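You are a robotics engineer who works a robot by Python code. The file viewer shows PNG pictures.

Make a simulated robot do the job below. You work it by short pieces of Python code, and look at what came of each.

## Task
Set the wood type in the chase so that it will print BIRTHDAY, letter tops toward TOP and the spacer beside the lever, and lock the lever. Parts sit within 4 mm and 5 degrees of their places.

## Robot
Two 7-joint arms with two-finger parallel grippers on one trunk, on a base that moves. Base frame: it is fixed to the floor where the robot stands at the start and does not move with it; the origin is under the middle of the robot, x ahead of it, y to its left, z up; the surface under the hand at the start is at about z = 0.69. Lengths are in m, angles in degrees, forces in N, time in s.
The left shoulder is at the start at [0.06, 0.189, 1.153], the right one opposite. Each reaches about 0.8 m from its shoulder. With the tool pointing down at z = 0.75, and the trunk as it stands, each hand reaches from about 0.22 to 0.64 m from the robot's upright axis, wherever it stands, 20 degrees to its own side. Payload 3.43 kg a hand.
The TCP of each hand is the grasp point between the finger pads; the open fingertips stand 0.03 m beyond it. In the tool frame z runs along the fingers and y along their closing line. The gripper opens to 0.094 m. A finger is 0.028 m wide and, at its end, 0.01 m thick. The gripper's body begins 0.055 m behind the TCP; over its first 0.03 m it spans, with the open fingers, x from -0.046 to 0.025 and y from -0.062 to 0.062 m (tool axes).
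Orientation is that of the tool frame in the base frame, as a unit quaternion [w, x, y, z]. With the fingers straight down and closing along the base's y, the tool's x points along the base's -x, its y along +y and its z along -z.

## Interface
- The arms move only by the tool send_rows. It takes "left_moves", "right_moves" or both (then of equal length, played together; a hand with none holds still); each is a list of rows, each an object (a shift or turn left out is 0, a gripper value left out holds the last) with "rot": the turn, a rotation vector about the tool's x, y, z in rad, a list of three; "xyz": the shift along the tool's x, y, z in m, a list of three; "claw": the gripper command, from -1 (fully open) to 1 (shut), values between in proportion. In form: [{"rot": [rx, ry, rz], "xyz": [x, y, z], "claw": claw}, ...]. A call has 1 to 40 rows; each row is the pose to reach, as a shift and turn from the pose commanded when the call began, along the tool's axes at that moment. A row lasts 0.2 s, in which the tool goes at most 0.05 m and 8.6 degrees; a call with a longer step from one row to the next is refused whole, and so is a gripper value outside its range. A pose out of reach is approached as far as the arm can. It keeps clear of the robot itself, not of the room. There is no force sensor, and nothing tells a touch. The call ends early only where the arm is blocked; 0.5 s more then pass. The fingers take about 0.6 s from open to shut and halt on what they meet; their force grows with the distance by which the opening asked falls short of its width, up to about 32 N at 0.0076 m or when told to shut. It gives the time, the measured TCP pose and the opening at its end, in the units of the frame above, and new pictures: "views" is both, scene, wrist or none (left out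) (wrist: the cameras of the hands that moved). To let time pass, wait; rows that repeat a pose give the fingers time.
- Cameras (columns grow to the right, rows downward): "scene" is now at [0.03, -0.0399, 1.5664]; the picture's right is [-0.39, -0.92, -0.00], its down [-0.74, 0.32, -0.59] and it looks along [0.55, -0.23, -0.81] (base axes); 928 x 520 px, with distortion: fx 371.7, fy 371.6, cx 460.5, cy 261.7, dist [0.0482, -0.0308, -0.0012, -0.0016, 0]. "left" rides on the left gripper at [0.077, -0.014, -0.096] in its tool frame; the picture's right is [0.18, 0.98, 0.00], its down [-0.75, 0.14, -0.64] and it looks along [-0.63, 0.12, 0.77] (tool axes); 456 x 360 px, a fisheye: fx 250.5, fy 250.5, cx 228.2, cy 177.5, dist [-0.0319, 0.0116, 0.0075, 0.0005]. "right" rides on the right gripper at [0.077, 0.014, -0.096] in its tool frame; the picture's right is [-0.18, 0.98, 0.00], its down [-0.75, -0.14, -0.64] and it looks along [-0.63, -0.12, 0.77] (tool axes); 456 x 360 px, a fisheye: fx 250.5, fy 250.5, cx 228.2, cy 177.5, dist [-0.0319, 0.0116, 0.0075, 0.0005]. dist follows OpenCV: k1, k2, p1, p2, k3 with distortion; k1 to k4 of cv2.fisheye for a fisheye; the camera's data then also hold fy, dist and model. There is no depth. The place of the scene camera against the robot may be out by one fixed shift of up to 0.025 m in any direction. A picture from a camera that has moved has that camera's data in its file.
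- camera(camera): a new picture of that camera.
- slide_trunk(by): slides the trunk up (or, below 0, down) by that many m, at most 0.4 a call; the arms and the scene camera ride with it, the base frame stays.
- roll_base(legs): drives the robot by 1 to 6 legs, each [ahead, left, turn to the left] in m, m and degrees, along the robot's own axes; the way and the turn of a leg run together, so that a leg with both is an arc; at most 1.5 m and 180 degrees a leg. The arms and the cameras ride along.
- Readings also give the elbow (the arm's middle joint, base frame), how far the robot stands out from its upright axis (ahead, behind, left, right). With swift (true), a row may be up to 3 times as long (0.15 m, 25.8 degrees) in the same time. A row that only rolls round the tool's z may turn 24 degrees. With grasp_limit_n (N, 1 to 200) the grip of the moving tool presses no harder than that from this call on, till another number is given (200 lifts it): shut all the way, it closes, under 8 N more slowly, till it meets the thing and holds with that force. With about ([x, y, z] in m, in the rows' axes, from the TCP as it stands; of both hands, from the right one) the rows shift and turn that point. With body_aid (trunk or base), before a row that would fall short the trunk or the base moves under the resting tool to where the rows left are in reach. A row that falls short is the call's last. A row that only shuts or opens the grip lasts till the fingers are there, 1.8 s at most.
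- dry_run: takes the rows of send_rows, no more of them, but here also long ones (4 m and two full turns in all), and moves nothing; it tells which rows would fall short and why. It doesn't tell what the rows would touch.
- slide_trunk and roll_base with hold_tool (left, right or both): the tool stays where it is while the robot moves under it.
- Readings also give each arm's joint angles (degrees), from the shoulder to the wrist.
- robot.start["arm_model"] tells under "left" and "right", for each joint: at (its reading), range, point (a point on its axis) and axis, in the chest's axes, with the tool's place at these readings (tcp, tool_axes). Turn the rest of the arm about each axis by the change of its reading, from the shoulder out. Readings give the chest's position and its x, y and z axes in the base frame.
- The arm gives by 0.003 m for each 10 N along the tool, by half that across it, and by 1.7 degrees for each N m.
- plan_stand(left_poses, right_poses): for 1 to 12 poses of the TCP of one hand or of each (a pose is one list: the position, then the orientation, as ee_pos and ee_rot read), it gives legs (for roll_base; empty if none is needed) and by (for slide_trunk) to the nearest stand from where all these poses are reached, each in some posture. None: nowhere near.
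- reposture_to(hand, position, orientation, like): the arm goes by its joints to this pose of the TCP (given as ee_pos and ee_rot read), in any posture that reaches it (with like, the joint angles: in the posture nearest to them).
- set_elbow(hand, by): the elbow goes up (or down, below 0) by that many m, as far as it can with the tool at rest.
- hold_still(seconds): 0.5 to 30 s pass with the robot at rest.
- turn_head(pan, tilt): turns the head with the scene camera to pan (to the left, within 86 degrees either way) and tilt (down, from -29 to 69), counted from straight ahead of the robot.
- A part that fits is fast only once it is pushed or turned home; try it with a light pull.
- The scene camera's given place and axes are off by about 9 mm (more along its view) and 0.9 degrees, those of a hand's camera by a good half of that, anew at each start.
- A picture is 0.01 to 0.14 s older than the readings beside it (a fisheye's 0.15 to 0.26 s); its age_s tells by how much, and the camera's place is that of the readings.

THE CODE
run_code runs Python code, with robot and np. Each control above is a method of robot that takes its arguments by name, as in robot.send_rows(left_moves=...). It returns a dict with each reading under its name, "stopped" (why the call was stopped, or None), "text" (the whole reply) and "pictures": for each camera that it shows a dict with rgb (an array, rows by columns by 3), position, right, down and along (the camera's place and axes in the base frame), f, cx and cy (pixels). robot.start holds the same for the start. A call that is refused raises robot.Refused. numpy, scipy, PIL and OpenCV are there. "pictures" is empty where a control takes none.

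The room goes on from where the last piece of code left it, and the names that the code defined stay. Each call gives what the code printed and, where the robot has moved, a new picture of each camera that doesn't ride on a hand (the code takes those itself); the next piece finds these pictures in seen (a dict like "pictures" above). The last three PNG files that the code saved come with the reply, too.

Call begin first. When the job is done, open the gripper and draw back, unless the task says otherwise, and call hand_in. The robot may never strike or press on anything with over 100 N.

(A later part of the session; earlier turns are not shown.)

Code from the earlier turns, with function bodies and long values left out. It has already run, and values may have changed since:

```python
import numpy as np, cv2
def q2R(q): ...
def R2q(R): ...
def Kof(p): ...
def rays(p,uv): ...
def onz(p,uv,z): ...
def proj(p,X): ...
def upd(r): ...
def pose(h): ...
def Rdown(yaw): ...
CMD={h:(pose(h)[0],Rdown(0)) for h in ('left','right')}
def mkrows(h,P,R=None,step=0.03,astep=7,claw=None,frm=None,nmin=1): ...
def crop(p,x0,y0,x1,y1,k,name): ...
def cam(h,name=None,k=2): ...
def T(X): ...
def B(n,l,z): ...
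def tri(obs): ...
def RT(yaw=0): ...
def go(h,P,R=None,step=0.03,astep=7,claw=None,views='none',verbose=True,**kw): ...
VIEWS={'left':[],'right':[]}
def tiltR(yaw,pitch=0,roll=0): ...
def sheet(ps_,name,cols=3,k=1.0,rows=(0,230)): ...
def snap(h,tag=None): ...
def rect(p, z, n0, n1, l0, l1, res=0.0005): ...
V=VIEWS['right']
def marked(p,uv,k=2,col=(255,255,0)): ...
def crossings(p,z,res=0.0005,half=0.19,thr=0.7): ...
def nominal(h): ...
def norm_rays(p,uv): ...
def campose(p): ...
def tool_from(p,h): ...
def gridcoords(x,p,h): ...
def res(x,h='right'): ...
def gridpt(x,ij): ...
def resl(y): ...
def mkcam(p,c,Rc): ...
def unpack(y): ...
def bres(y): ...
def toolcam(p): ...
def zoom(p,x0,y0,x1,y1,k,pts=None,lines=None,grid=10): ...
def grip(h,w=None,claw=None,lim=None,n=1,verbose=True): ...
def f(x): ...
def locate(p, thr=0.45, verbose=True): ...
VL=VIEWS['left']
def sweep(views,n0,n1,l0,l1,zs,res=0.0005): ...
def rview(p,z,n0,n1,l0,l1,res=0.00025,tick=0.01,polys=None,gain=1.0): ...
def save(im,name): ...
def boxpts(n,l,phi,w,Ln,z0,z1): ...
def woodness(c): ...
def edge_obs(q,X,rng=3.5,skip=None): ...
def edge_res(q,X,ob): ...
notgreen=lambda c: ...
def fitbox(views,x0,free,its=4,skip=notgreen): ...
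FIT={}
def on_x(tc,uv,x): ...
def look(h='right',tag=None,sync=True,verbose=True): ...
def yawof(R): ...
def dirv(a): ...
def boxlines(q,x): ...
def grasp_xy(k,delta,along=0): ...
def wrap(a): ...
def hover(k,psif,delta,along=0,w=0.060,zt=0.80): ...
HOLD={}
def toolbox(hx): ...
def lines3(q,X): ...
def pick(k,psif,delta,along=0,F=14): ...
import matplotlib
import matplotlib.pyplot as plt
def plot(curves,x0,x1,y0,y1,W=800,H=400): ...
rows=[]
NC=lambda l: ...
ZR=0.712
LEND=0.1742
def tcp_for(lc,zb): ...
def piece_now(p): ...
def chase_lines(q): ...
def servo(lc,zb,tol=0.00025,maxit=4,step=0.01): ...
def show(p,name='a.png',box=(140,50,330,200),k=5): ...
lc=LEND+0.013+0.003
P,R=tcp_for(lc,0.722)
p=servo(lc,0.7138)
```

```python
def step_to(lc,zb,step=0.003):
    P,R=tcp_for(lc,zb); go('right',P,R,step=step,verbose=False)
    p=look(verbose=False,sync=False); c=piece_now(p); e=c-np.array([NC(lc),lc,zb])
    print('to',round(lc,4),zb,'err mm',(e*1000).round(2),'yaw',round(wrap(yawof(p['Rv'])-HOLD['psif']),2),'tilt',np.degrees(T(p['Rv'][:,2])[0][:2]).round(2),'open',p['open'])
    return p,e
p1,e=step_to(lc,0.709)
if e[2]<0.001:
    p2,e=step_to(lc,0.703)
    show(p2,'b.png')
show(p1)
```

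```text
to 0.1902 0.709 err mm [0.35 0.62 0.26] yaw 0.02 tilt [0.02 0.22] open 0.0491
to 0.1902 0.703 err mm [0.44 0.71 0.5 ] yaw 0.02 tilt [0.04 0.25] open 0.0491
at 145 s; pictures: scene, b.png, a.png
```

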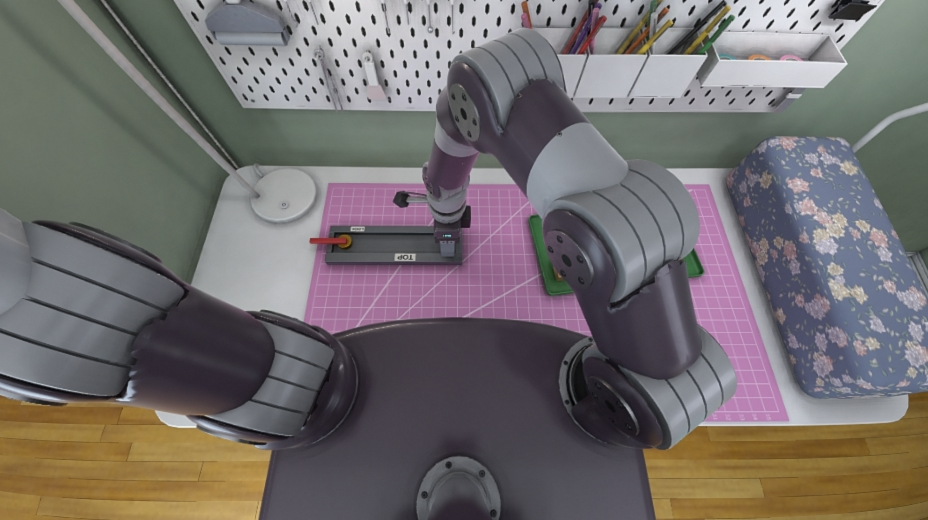

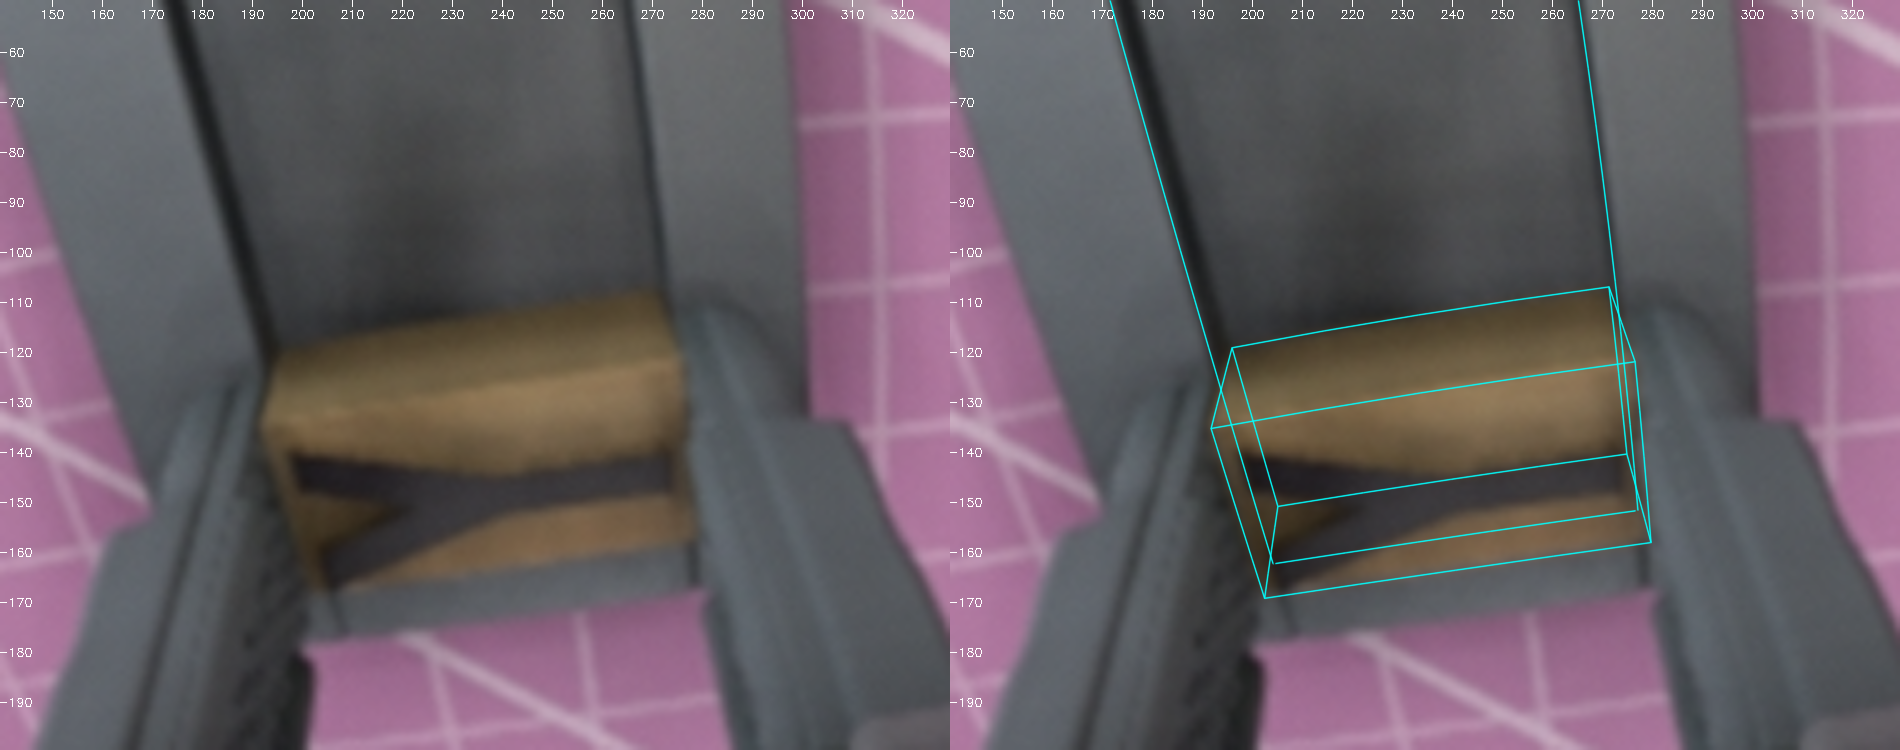

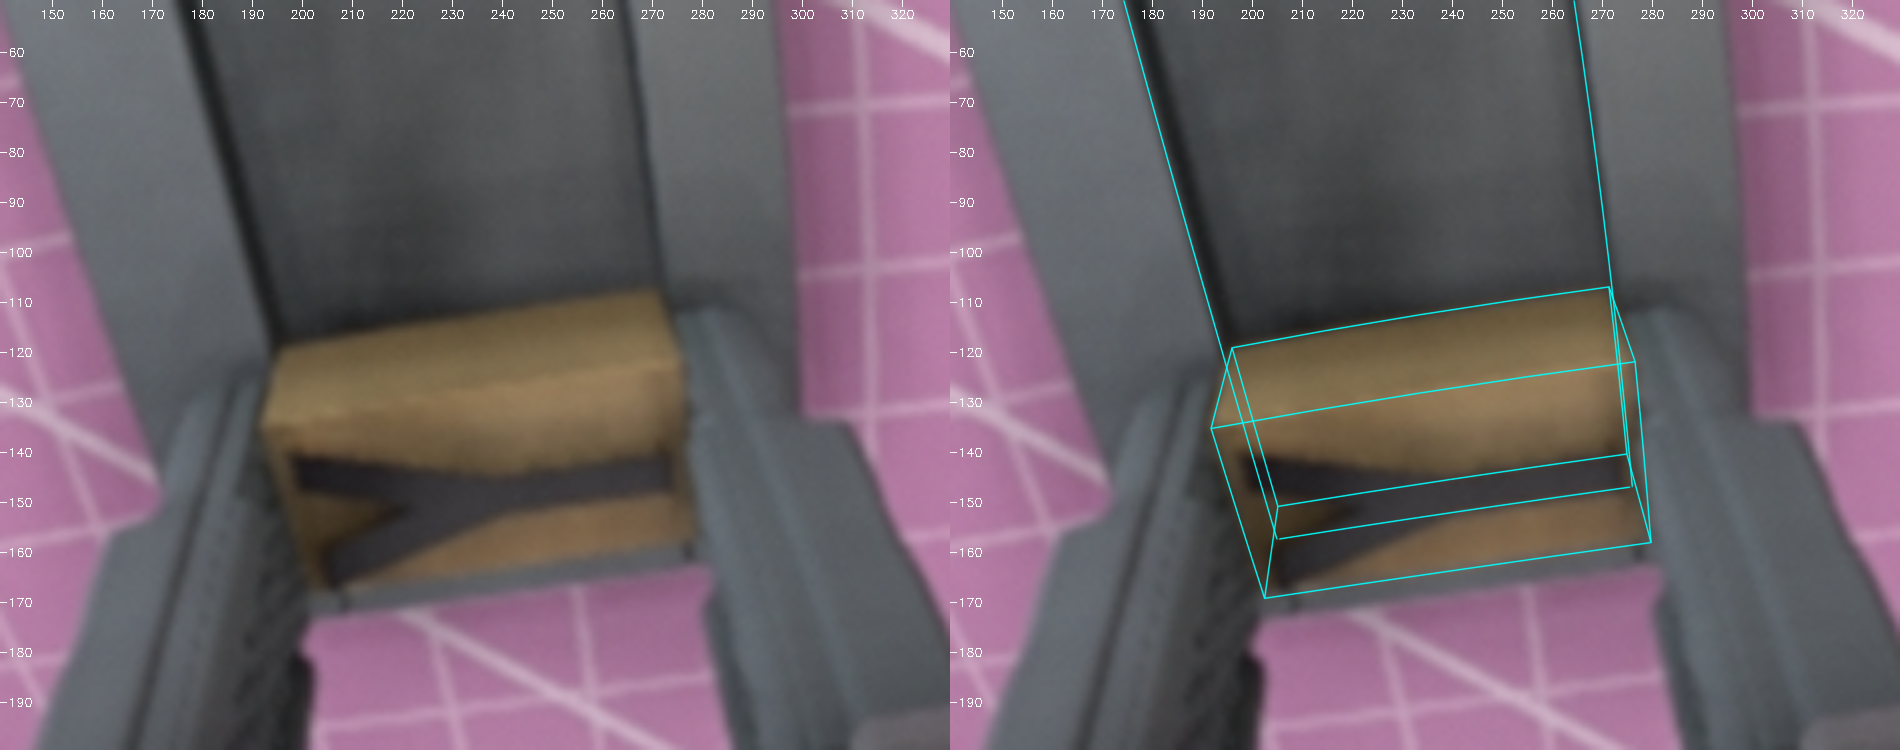

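```python
CMD['right']=(p2['Pv'],p2['Rv'])
l0=LEND+0.013
p,e=step_to(l0,0.703)
p,e=step_to(l0-0.001,0.703)
p,e=step_to(l0-0.0005,0.7015)
p,e=step_to(l0-0.0005,0.7003)
show(p)
```

```text
to 0.1872 0.703 err mm [ 0.6  -0.11 -0.08] yaw -0.24 tilt [ 0.03 -0.11] open 0.0491
to 0.1862 0.703 err mm [0.6  0.78 0.06] yaw -0.26 tilt [0.07 0.06] open 0.0491
to 0.1867 0.7015 err mm [0.69 0.25 0.47] yaw -0.27 tilt [ 0.12 -0.08] open 0.0491
to 0.1867 0.7003 err mm [0.7  0.26 1.6 ] yaw -0.28 tilt [ 0.01 -0.06] open 0.0491
at 150 s; pictures: scene, a.png
```

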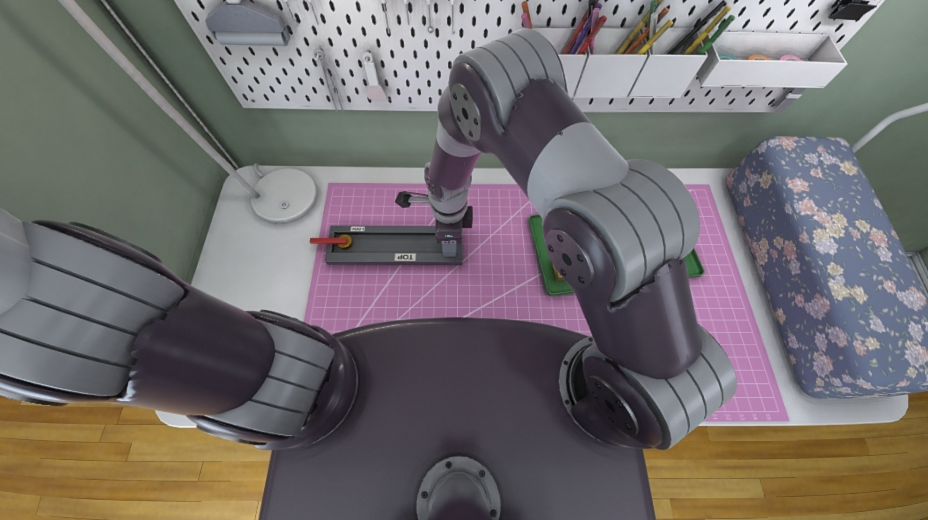

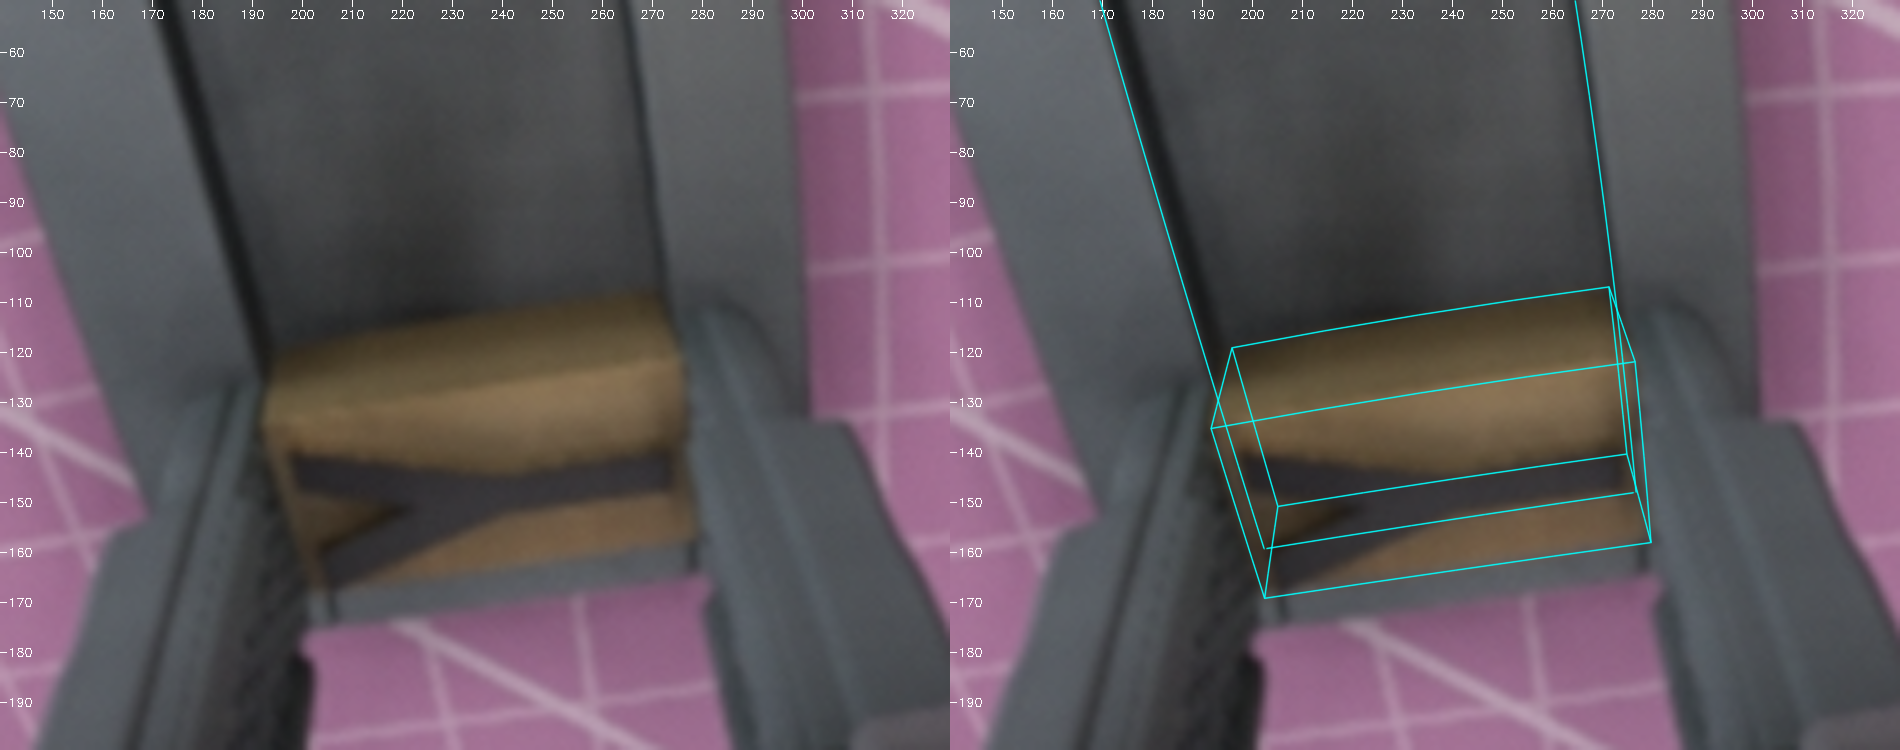

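```python
ZF=0.7019
SET={}
def release(lc,w=0.058):
    k=HOLD['k']
    grip('right',w,verbose=False)
    P,R=CMD['right']; go('right',P+np.array([0,0,0.02]),R,step=0.007,verbose=False)
    go('right',P+np.array([0,0,0.045]),R,step=0.02,verbose=False)
    p=look(tag='set'+k,verbose=False)
    SET[k]=np.array([NC(lc),lc,180,FIT[k][3],0.0493,ZF,ZF+0.0212])
    polys=[T(boxpts(*x)[:4])[:,:2] for x in SET.values()]
    a=rview(p,ZF+0.0212,0.635,0.715,lc-0.08,lc+0.04,res=0.00015,gain=1.4); b=rview(p,ZF+0.0212,0.635,0.715,lc-0.08,lc+0.04,res=0.00015,gain=1.4,polys=polys)
    save(np.hstack([a,b]),'c.png')
    return p
P,R=tcp_for(0.1869,0.7016); go('right',P,R,verbose=False)
p=release(0.187)
p,x=hover('A',-90,0.003)
```

```text
right at T [ 0.7208 -0.0686  0.7998] err mm [ 0.3  0.4 -0.2] deg [-0.08  0.24  0.07] open 0.0602
right at T [ 0.721  -0.0678  0.7666] err mm [0.5 1.3 1.6] deg [-0.21  0.14 -0.03] open 0.0602
located [ 0.7203 -0.0685  0.7652] corr [-0.5 -0.3 -0.6] n 37 res 0.14
  yaw -36.6 tilt [-0.16 -0.18] open 0.0602
refit [0.2 0.2] -0.85 63 0.21
at 157 s; pictures: scene, c.png, a.png
```

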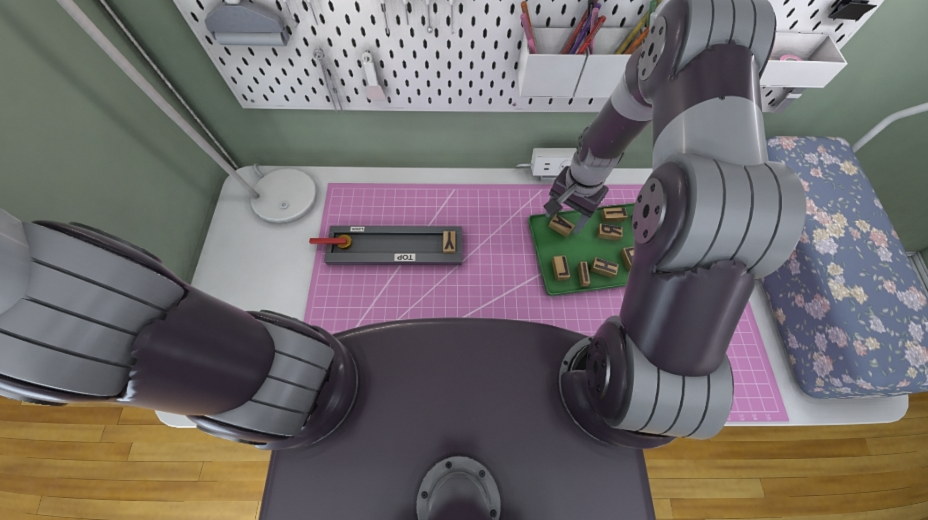

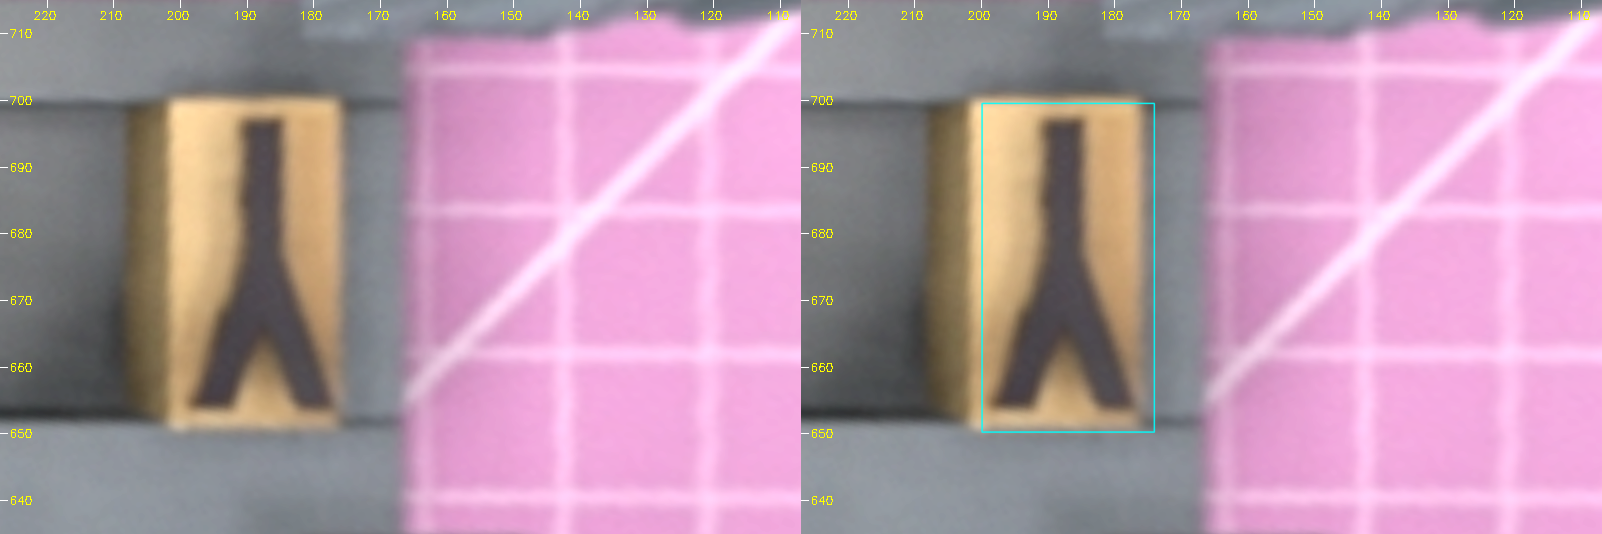

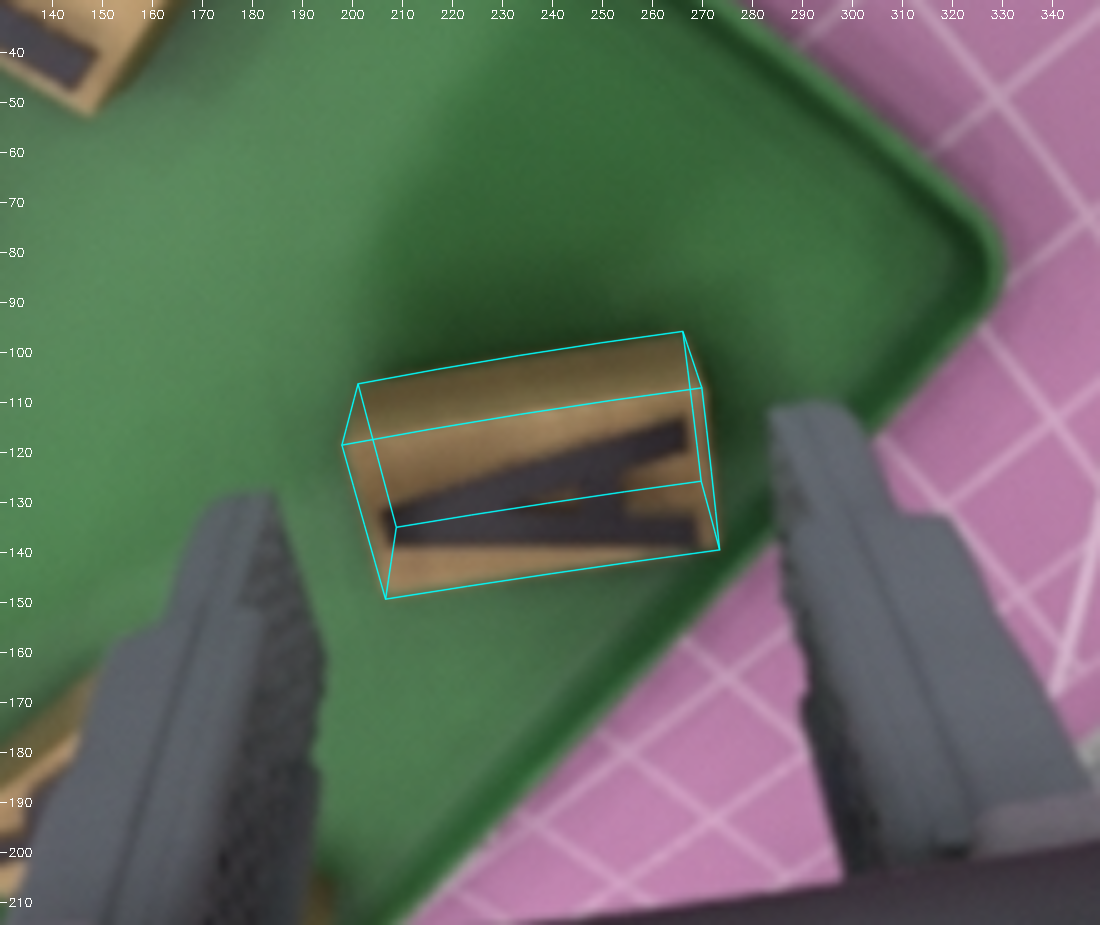

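```python
ZG=0.7390
FIT['A'][:3]=(FIT['A'][:3]+x[:3])/2
p=pick('A',-90,0.003)
go('right',B(0.675,0.22,0.79),RT(-90),step=0.03)
p=look(tag='overA')
gray=lambda c: False
xY,nn,e=fitbox([q for q in VIEWS['right'] if q['tag'] in('setY','overA')],[0.6753,0.1872,180,0.0258,0.0498,0.700,0.7212],[0,1,2,5,6],skip=gray); print(xY.round(4),nn,e)
lc=0.187+0.0258+0.003
P,R=tcp_for(lc,0.727); go('right',P,R,step=0.012); look()
p=servo(lc,0.7138); show(p,'c.png')
```

```text
right at T [ 0.7213 -0.0697  0.739 ] err mm [ 0.7 -0.7  0. ] deg [ 0.21 -0.14 -0.17] open 0.0602
located [ 0.7206 -0.0692  0.7389] corr [-0.5  0.5 -0.5] n 25 res 0.19
  yaw -37.08 tilt [0.17 0.29] open 0.0602
  off mm [-0.  -0.3 -0.1]
opening 0.0492 None
located [ 0.7207 -0.0691  0.7391] corr [-0.5  0.2 -0.1] n 26 res 0.2
  yaw -37.14 tilt [-0.08  0.17] open 0.0492
in hand [-0.003   0.0002  0.      0.0262  0.0498  0.0229  0.0441] was off y 0.0
right at T [ 0.7218 -0.0682  0.7857] err mm [1.2 0.7 0.7] deg [ 0.13  0.1  -0.17] open 0.0492
located [ 0.7206 -0.0685  0.7851] corr [-0.6  0.  -0.5] n 39 res 0.13
  yaw -37.15 tilt [-0.06  0.2 ] open 0.0492
right at T [0.674  0.2214 0.7879] err mm [-1.   1.4 -2.1] deg [-0.54  0.23 -0.16] open 0.0492
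located [0.6752 0.2214 0.7875] corr [ 1.1  0.5 -0.2] n 73 res 0.13
  yaw -90.13 tilt [-0.18 -0.57] open 0.0492
[6.756000e-01 1.883000e-01 1.798846e+02 2.580000e-02 4.980000e-02
 7.032000e-01 7.220000e-01] 57 0.06192955767953977
right at T [0.6746 0.219  0.7711] err mm [-0.1  0.3  0. ] deg [-0.1  -0.35 -0.1 ] open 0.0492
located [0.6743 0.2184 0.7715] corr [0.2 0.1 0.4] n 69 res 0.13
  yaw -90.1 tilt [ 0.3  -0.14] open 0.0492
piece err mm [-0.25 -0.65 -0.16] yaw -0.04 tilt [0.25 0.36] open 0.0492
piece err mm [0.12 0.53 0.14] yaw 0.46 tilt [-0.31  0.28] open 0.0492
piece err mm [-0.33 -0.12 -0.49] yaw -0.06 tilt [ 0.11 -0.32] open 0.0492
piece err mm [ 1.11  0.5  -0.23] yaw -0.04 tilt [0.05 0.11] open 0.0492
at 171 s; pictures: scene, a.png, b.png, c.png
```

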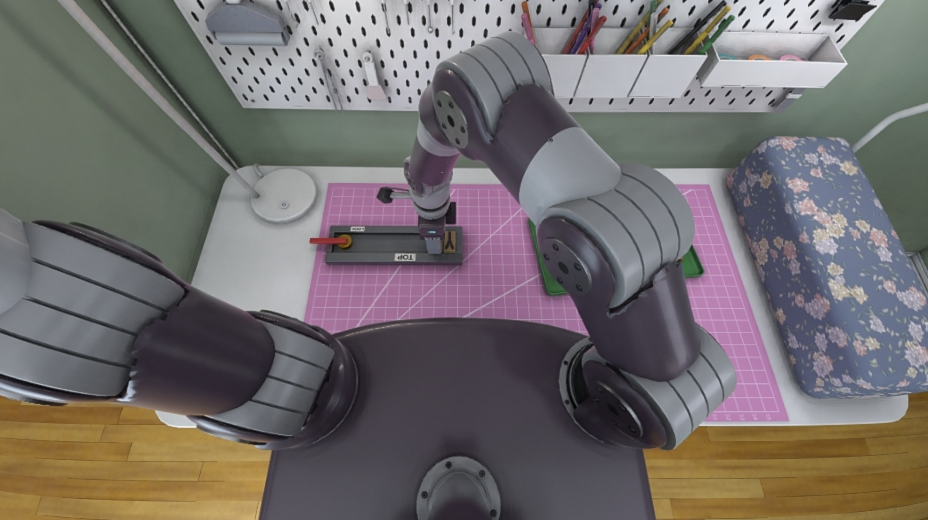

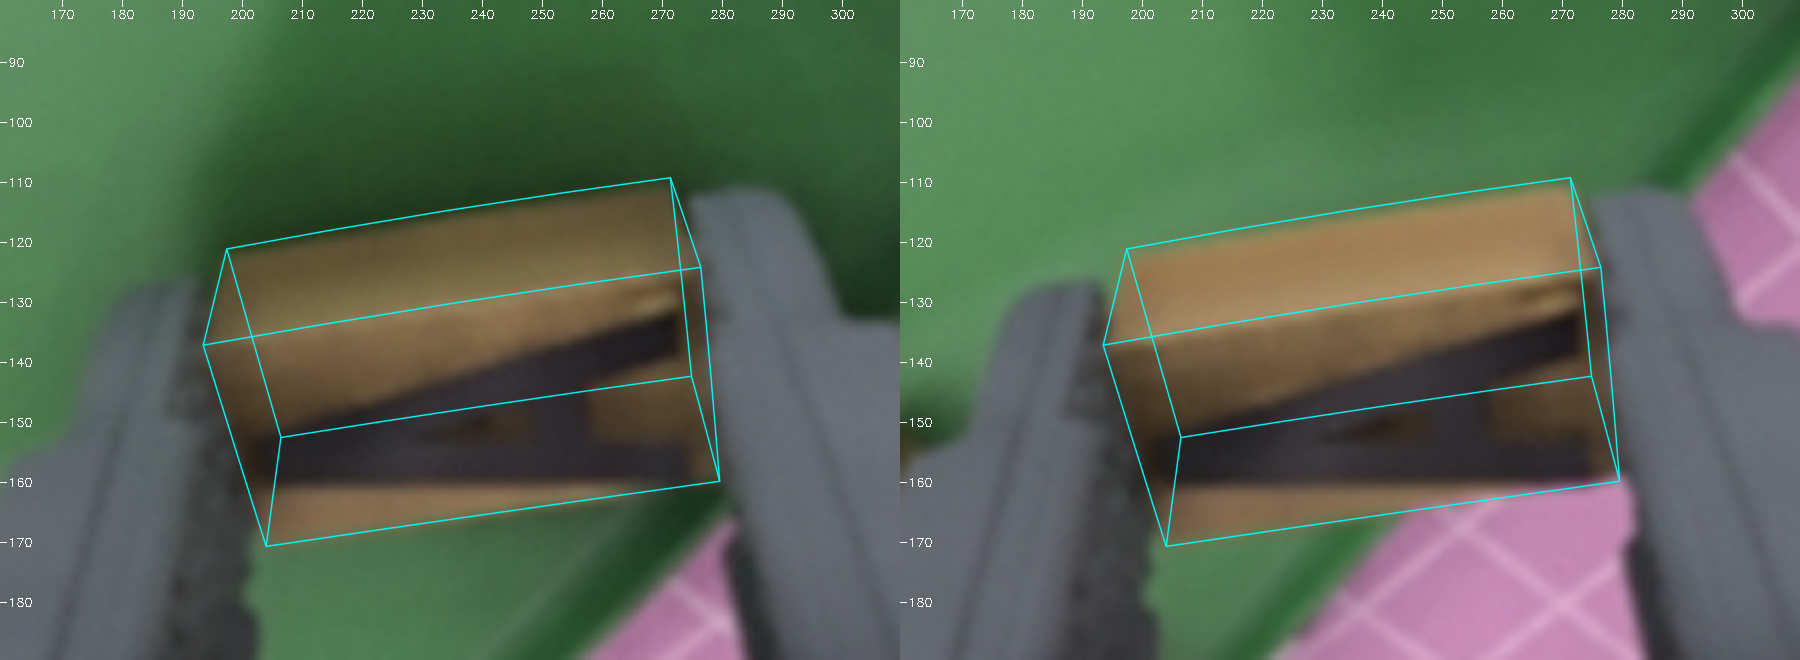

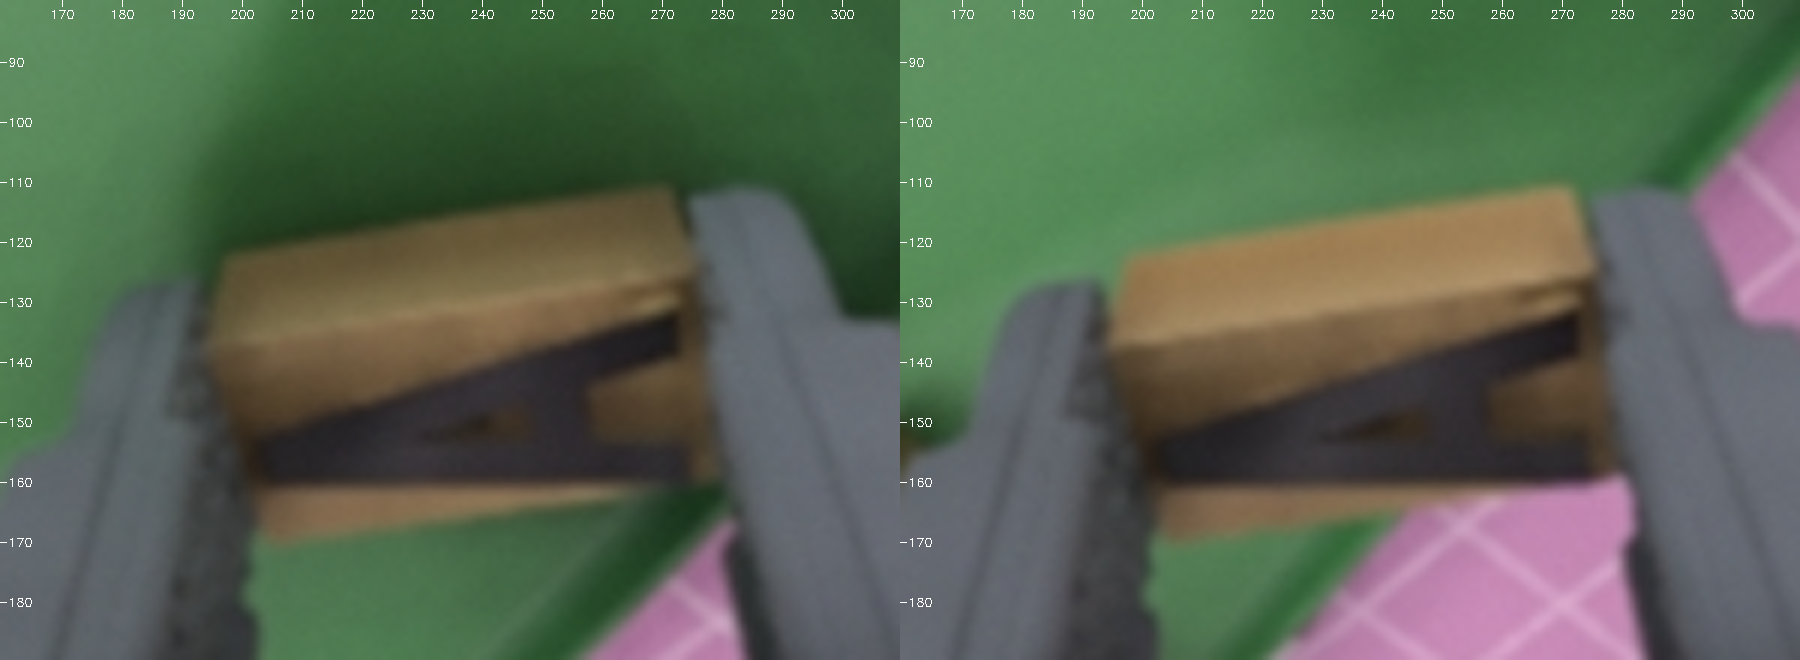

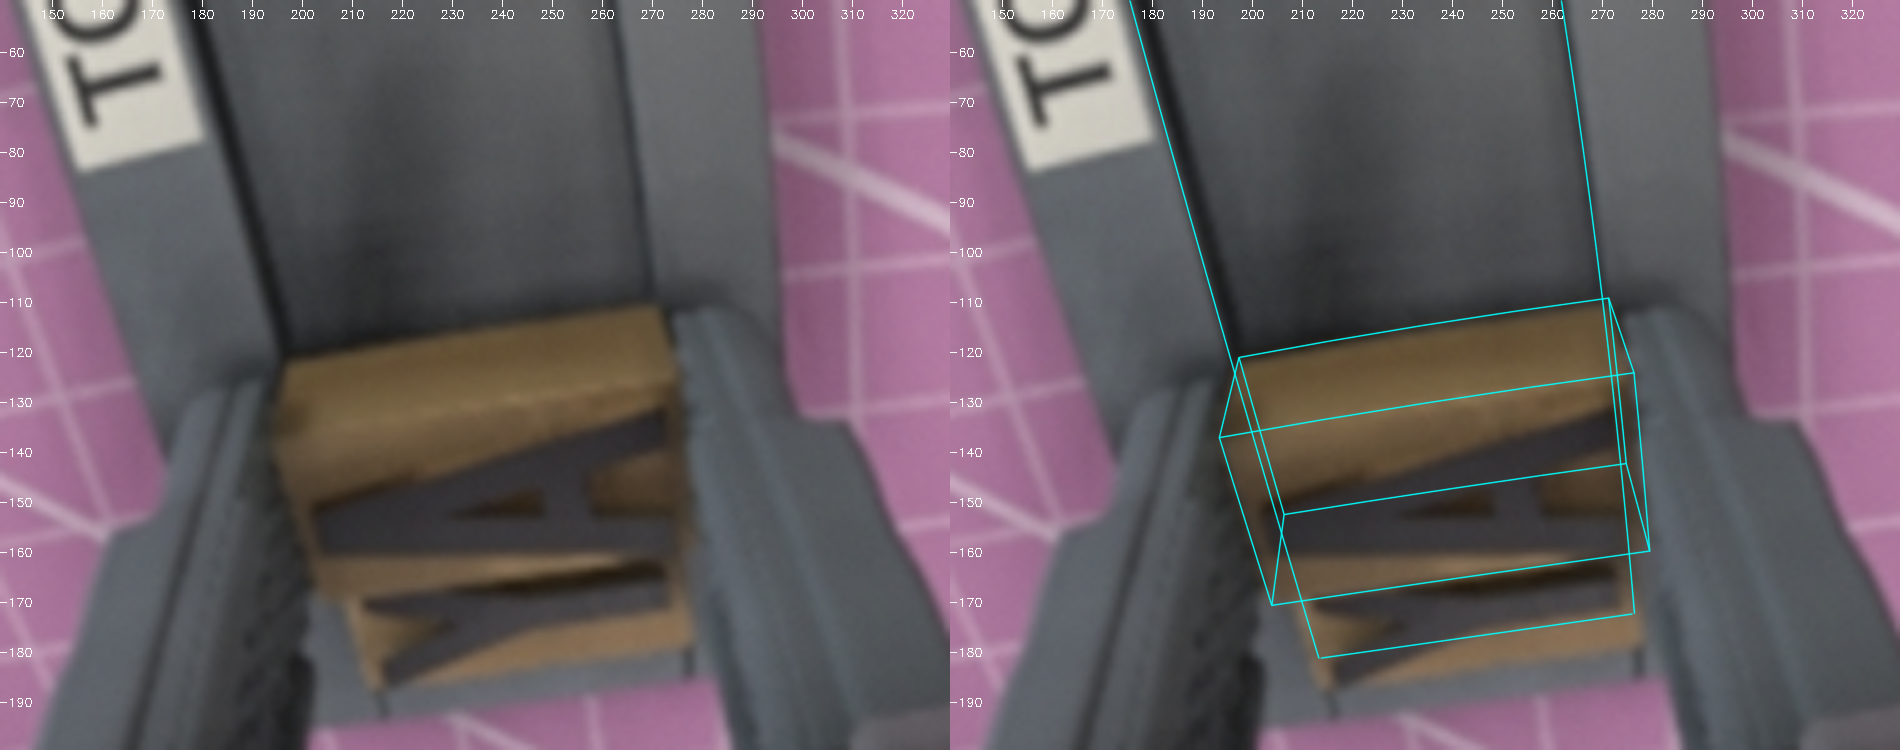

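```python
def nudge(dT,step=0.004):
    P,R=CMD['right']; go('right',P+B(*dT),R,step=step,verbose=False)
def meas(lc,zb,lab=''):
    p=look(verbose=False,sync=False); c=piece_now(p); e=c-np.array([NC(lc),lc,zb]); ey=wrap(yawof(p['Rv'])-HOLD['psif']+0.06); tl=np.degrees(T(p['Rv'][:,2])[0][:2])
    print(lab,'piece',c.round(4),'err mm',(e*1000).round(2),'yaw',round(ey,2),'tilt',tl.round(2),'open',p['open'])
    return p,e,ey,tl
def servo(lc,zb,tol=0.0003,maxit=7):
    for it in range(maxit):
        p,e,ey,tl=meas(lc,zb,'servo')
        rotbad=abs(ey)>0.55 or np.abs(tl).max()>0.7
        if abs(e[0])<tol and abs(e[1])<0.001 and abs(e[2])<0.001 and not rotbad: return p,True
        if rotbad:
            CMD['right']=(p['Pv'],p['Rv']); P,R=tcp_for(lc,zb); go('right',P,R,step=0.01,verbose=False)
        else:
            d=-e*np.where(np.abs(e)>0.002,1,0.75); nudge(d,0.008)
    return p,False
HOLD['hx'][0]-=0.0004
p,ok=servo(lc,0.7138)
if ok:
    nudge([0,0,-0.005],0.003); p1,e,_,_=meas(lc,0.7088)
    if e[2]<0.0012:
        nudge([0,0,0.7025-0.7088-e[2]],0.003); p2,e,_,_=meas(lc,0.7025); show(p2)
```

```text
servo piece [0.6757 0.2157 0.7137] err mm [ 0.75 -0.15 -0.11] yaw -0.06 tilt [0.03 0.13] open 0.0492
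servo piece [0.675  0.2161 0.7139] err mm [0.07 0.3  0.13] yaw -0.06 tilt [0.03 0.12] open 0.0492
 piece [0.675  0.216  0.7094] err mm [0.06 0.2  0.56] yaw -0.04 tilt [0.08 0.16] open 0.0492
 piece [0.675  0.2161 0.7023] err mm [ 0.06  0.32 -0.21] yaw -0.04 tilt [-0.05  0.01] open 0.0492
at 176 s; pictures: scene, a.png
```

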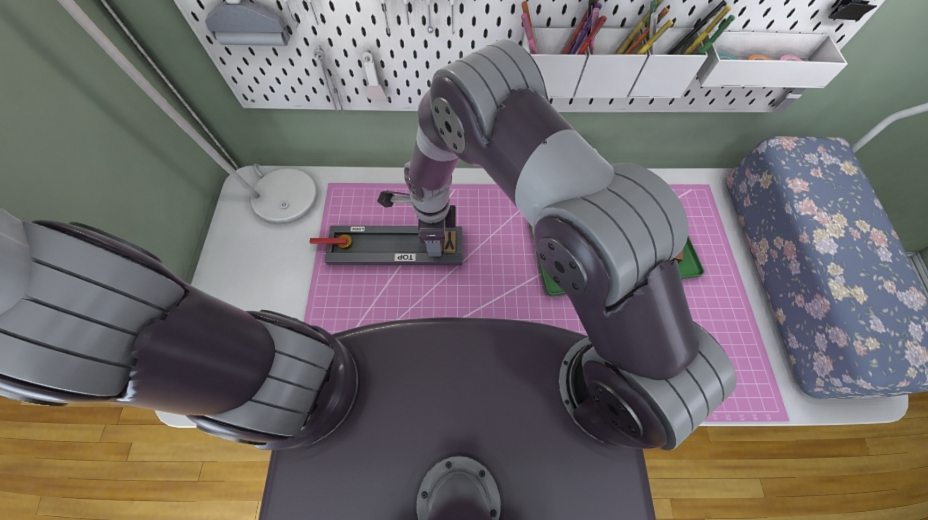

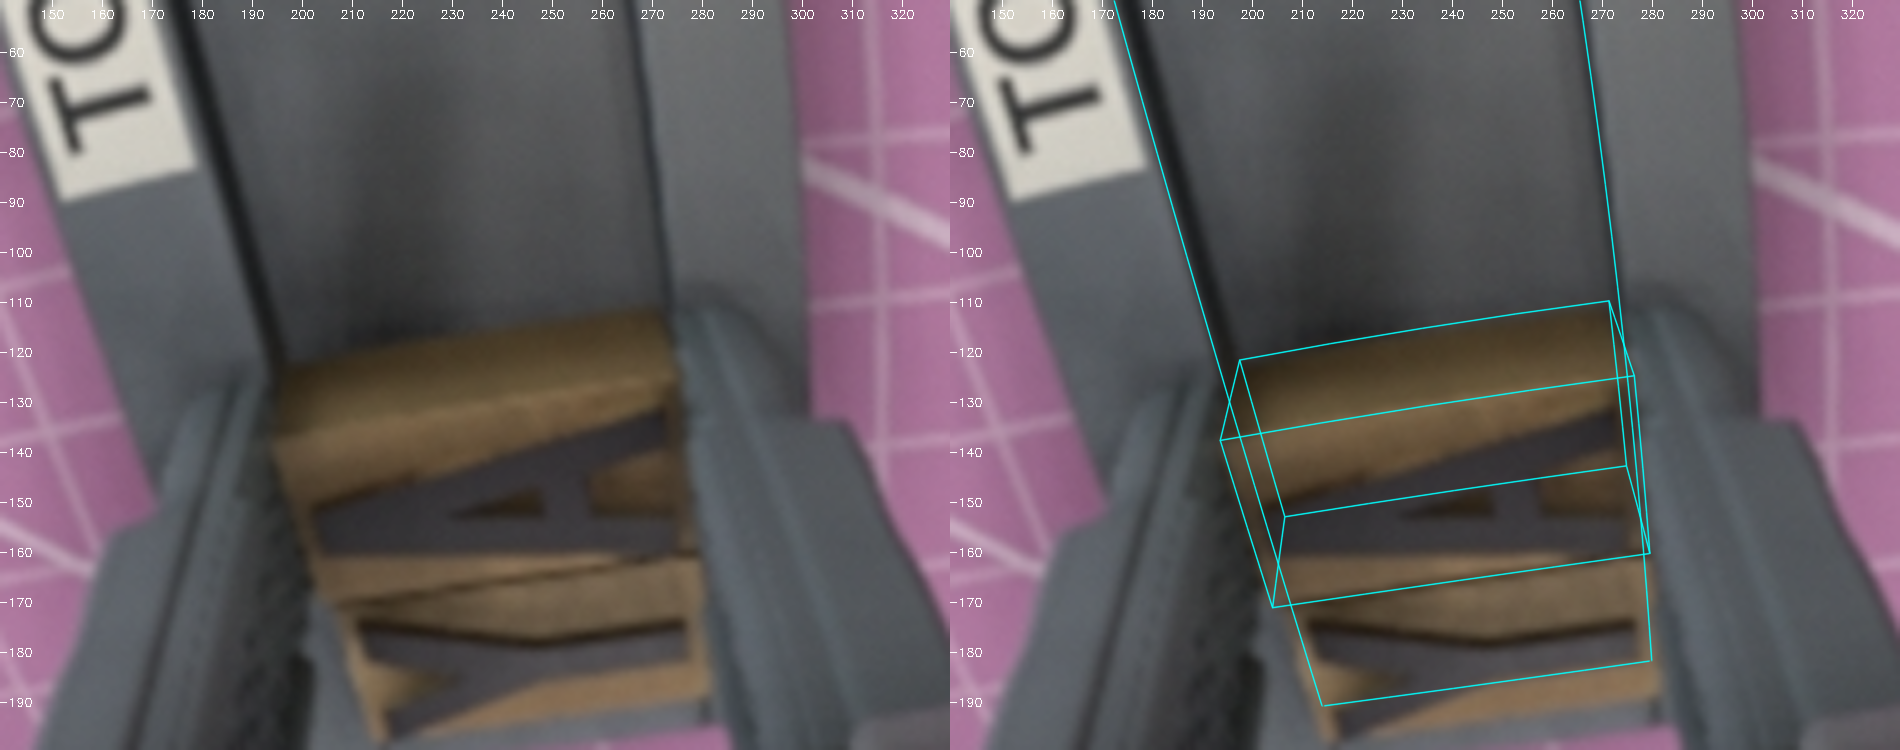

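```python
lc=0.187+0.0258
for d in (0.003,0.001,0.001):
    nudge([0,-d,0],0.002); p,e,_,_=meas(lc,0.7023,'slide')
nudge([0,0.0007,0],0.002)
for d in (0.0012,0.0012,0.001):
    nudge([0,0,-d],0.002); p,e,_,_=meas(lc,0.700,'down')
show(p)
```

```text
slide piece [0.675  0.2136 0.7027] err mm [0.04 0.77 0.36] yaw -0.06 tilt [-0.02  0.08] open 0.0492
slide piece [0.675  0.2131 0.7023] err mm [0.03 0.3  0.  ] yaw -0.06 tilt [0.   0.25] open 0.0492
slide piece [0.675  0.2127 0.7024] err mm [ 0.03 -0.09  0.06] yaw -0.03 tilt [0.02 0.37] open 0.0492
down piece [0.675  0.2127 0.7018] err mm [ 0.02 -0.06  1.84] yaw -0.07 tilt [0.02 0.17] open 0.0492
down piece [0.675  0.2129 0.7006] err mm [0.02 0.05 0.64] yaw -0.06 tilt [0.02 0.16] open 0.0492
down piece [0.675  0.2129 0.6998] err mm [ 0.03  0.06 -0.21] yaw -0.06 tilt [0.07 0.15] open 0.0492
at 182 s; pictures: scene, a.png
```

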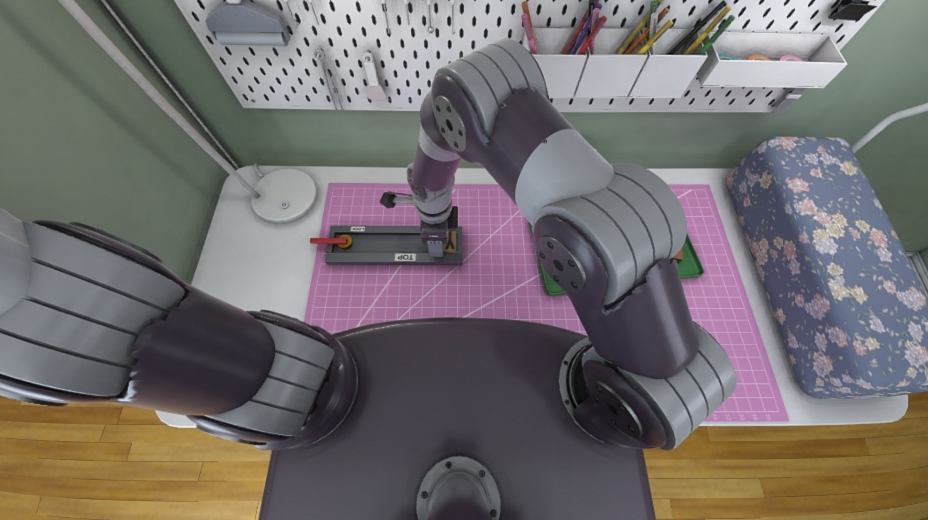

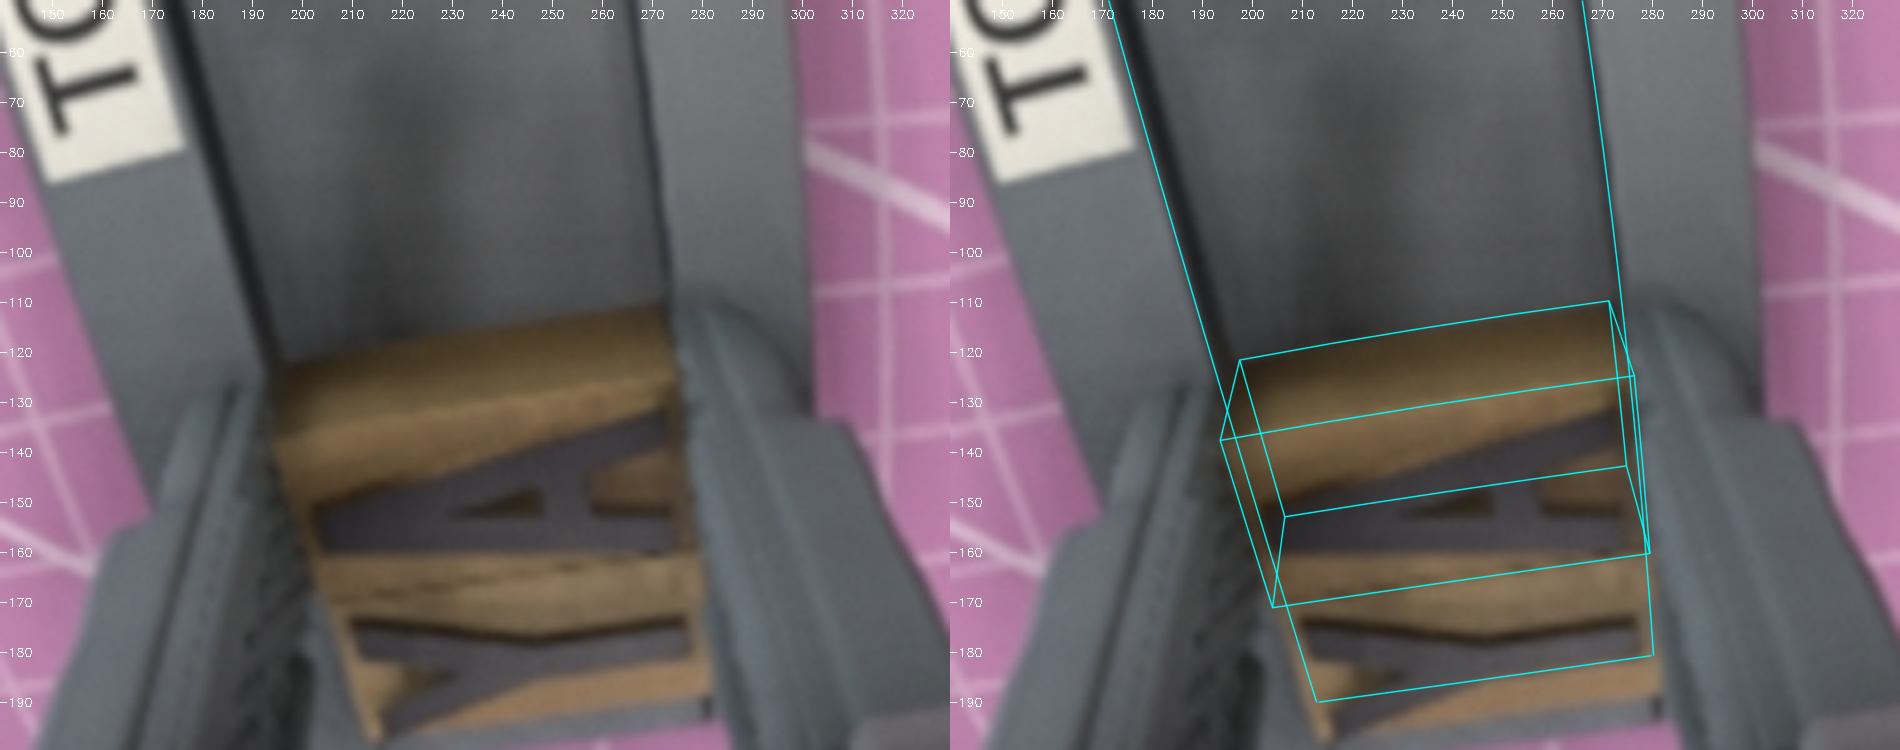

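```python
ZF=0.6998; SET['Y'][5:]=[ZF,ZF+0.0212]
nudge([0,0,0.0003])
p=release(0.2129)
p,x=hover('D',-90,0.003)
```

```text
right at T [ 0.6336 -0.2587  0.8   ] err mm [-2.1 -1.3  0. ] deg [ 0.12  0.2  -0.26] open 0.0602
right at T [ 0.6348 -0.2561  0.7645] err mm [-0.9  1.3 -0.5] deg [-0.14  0.22 -0.33] open 0.0602
located [ 0.6347 -0.2573  0.7648] corr [-0.  -0.7 -0.3] n 42 res 0.12
  yaw -84.4 tilt [-0.22 -0.12] open 0.0602
refit [0.4 0.1] -0.21 40 0.07
at 190 s; pictures: scene, c.png, a.png
```

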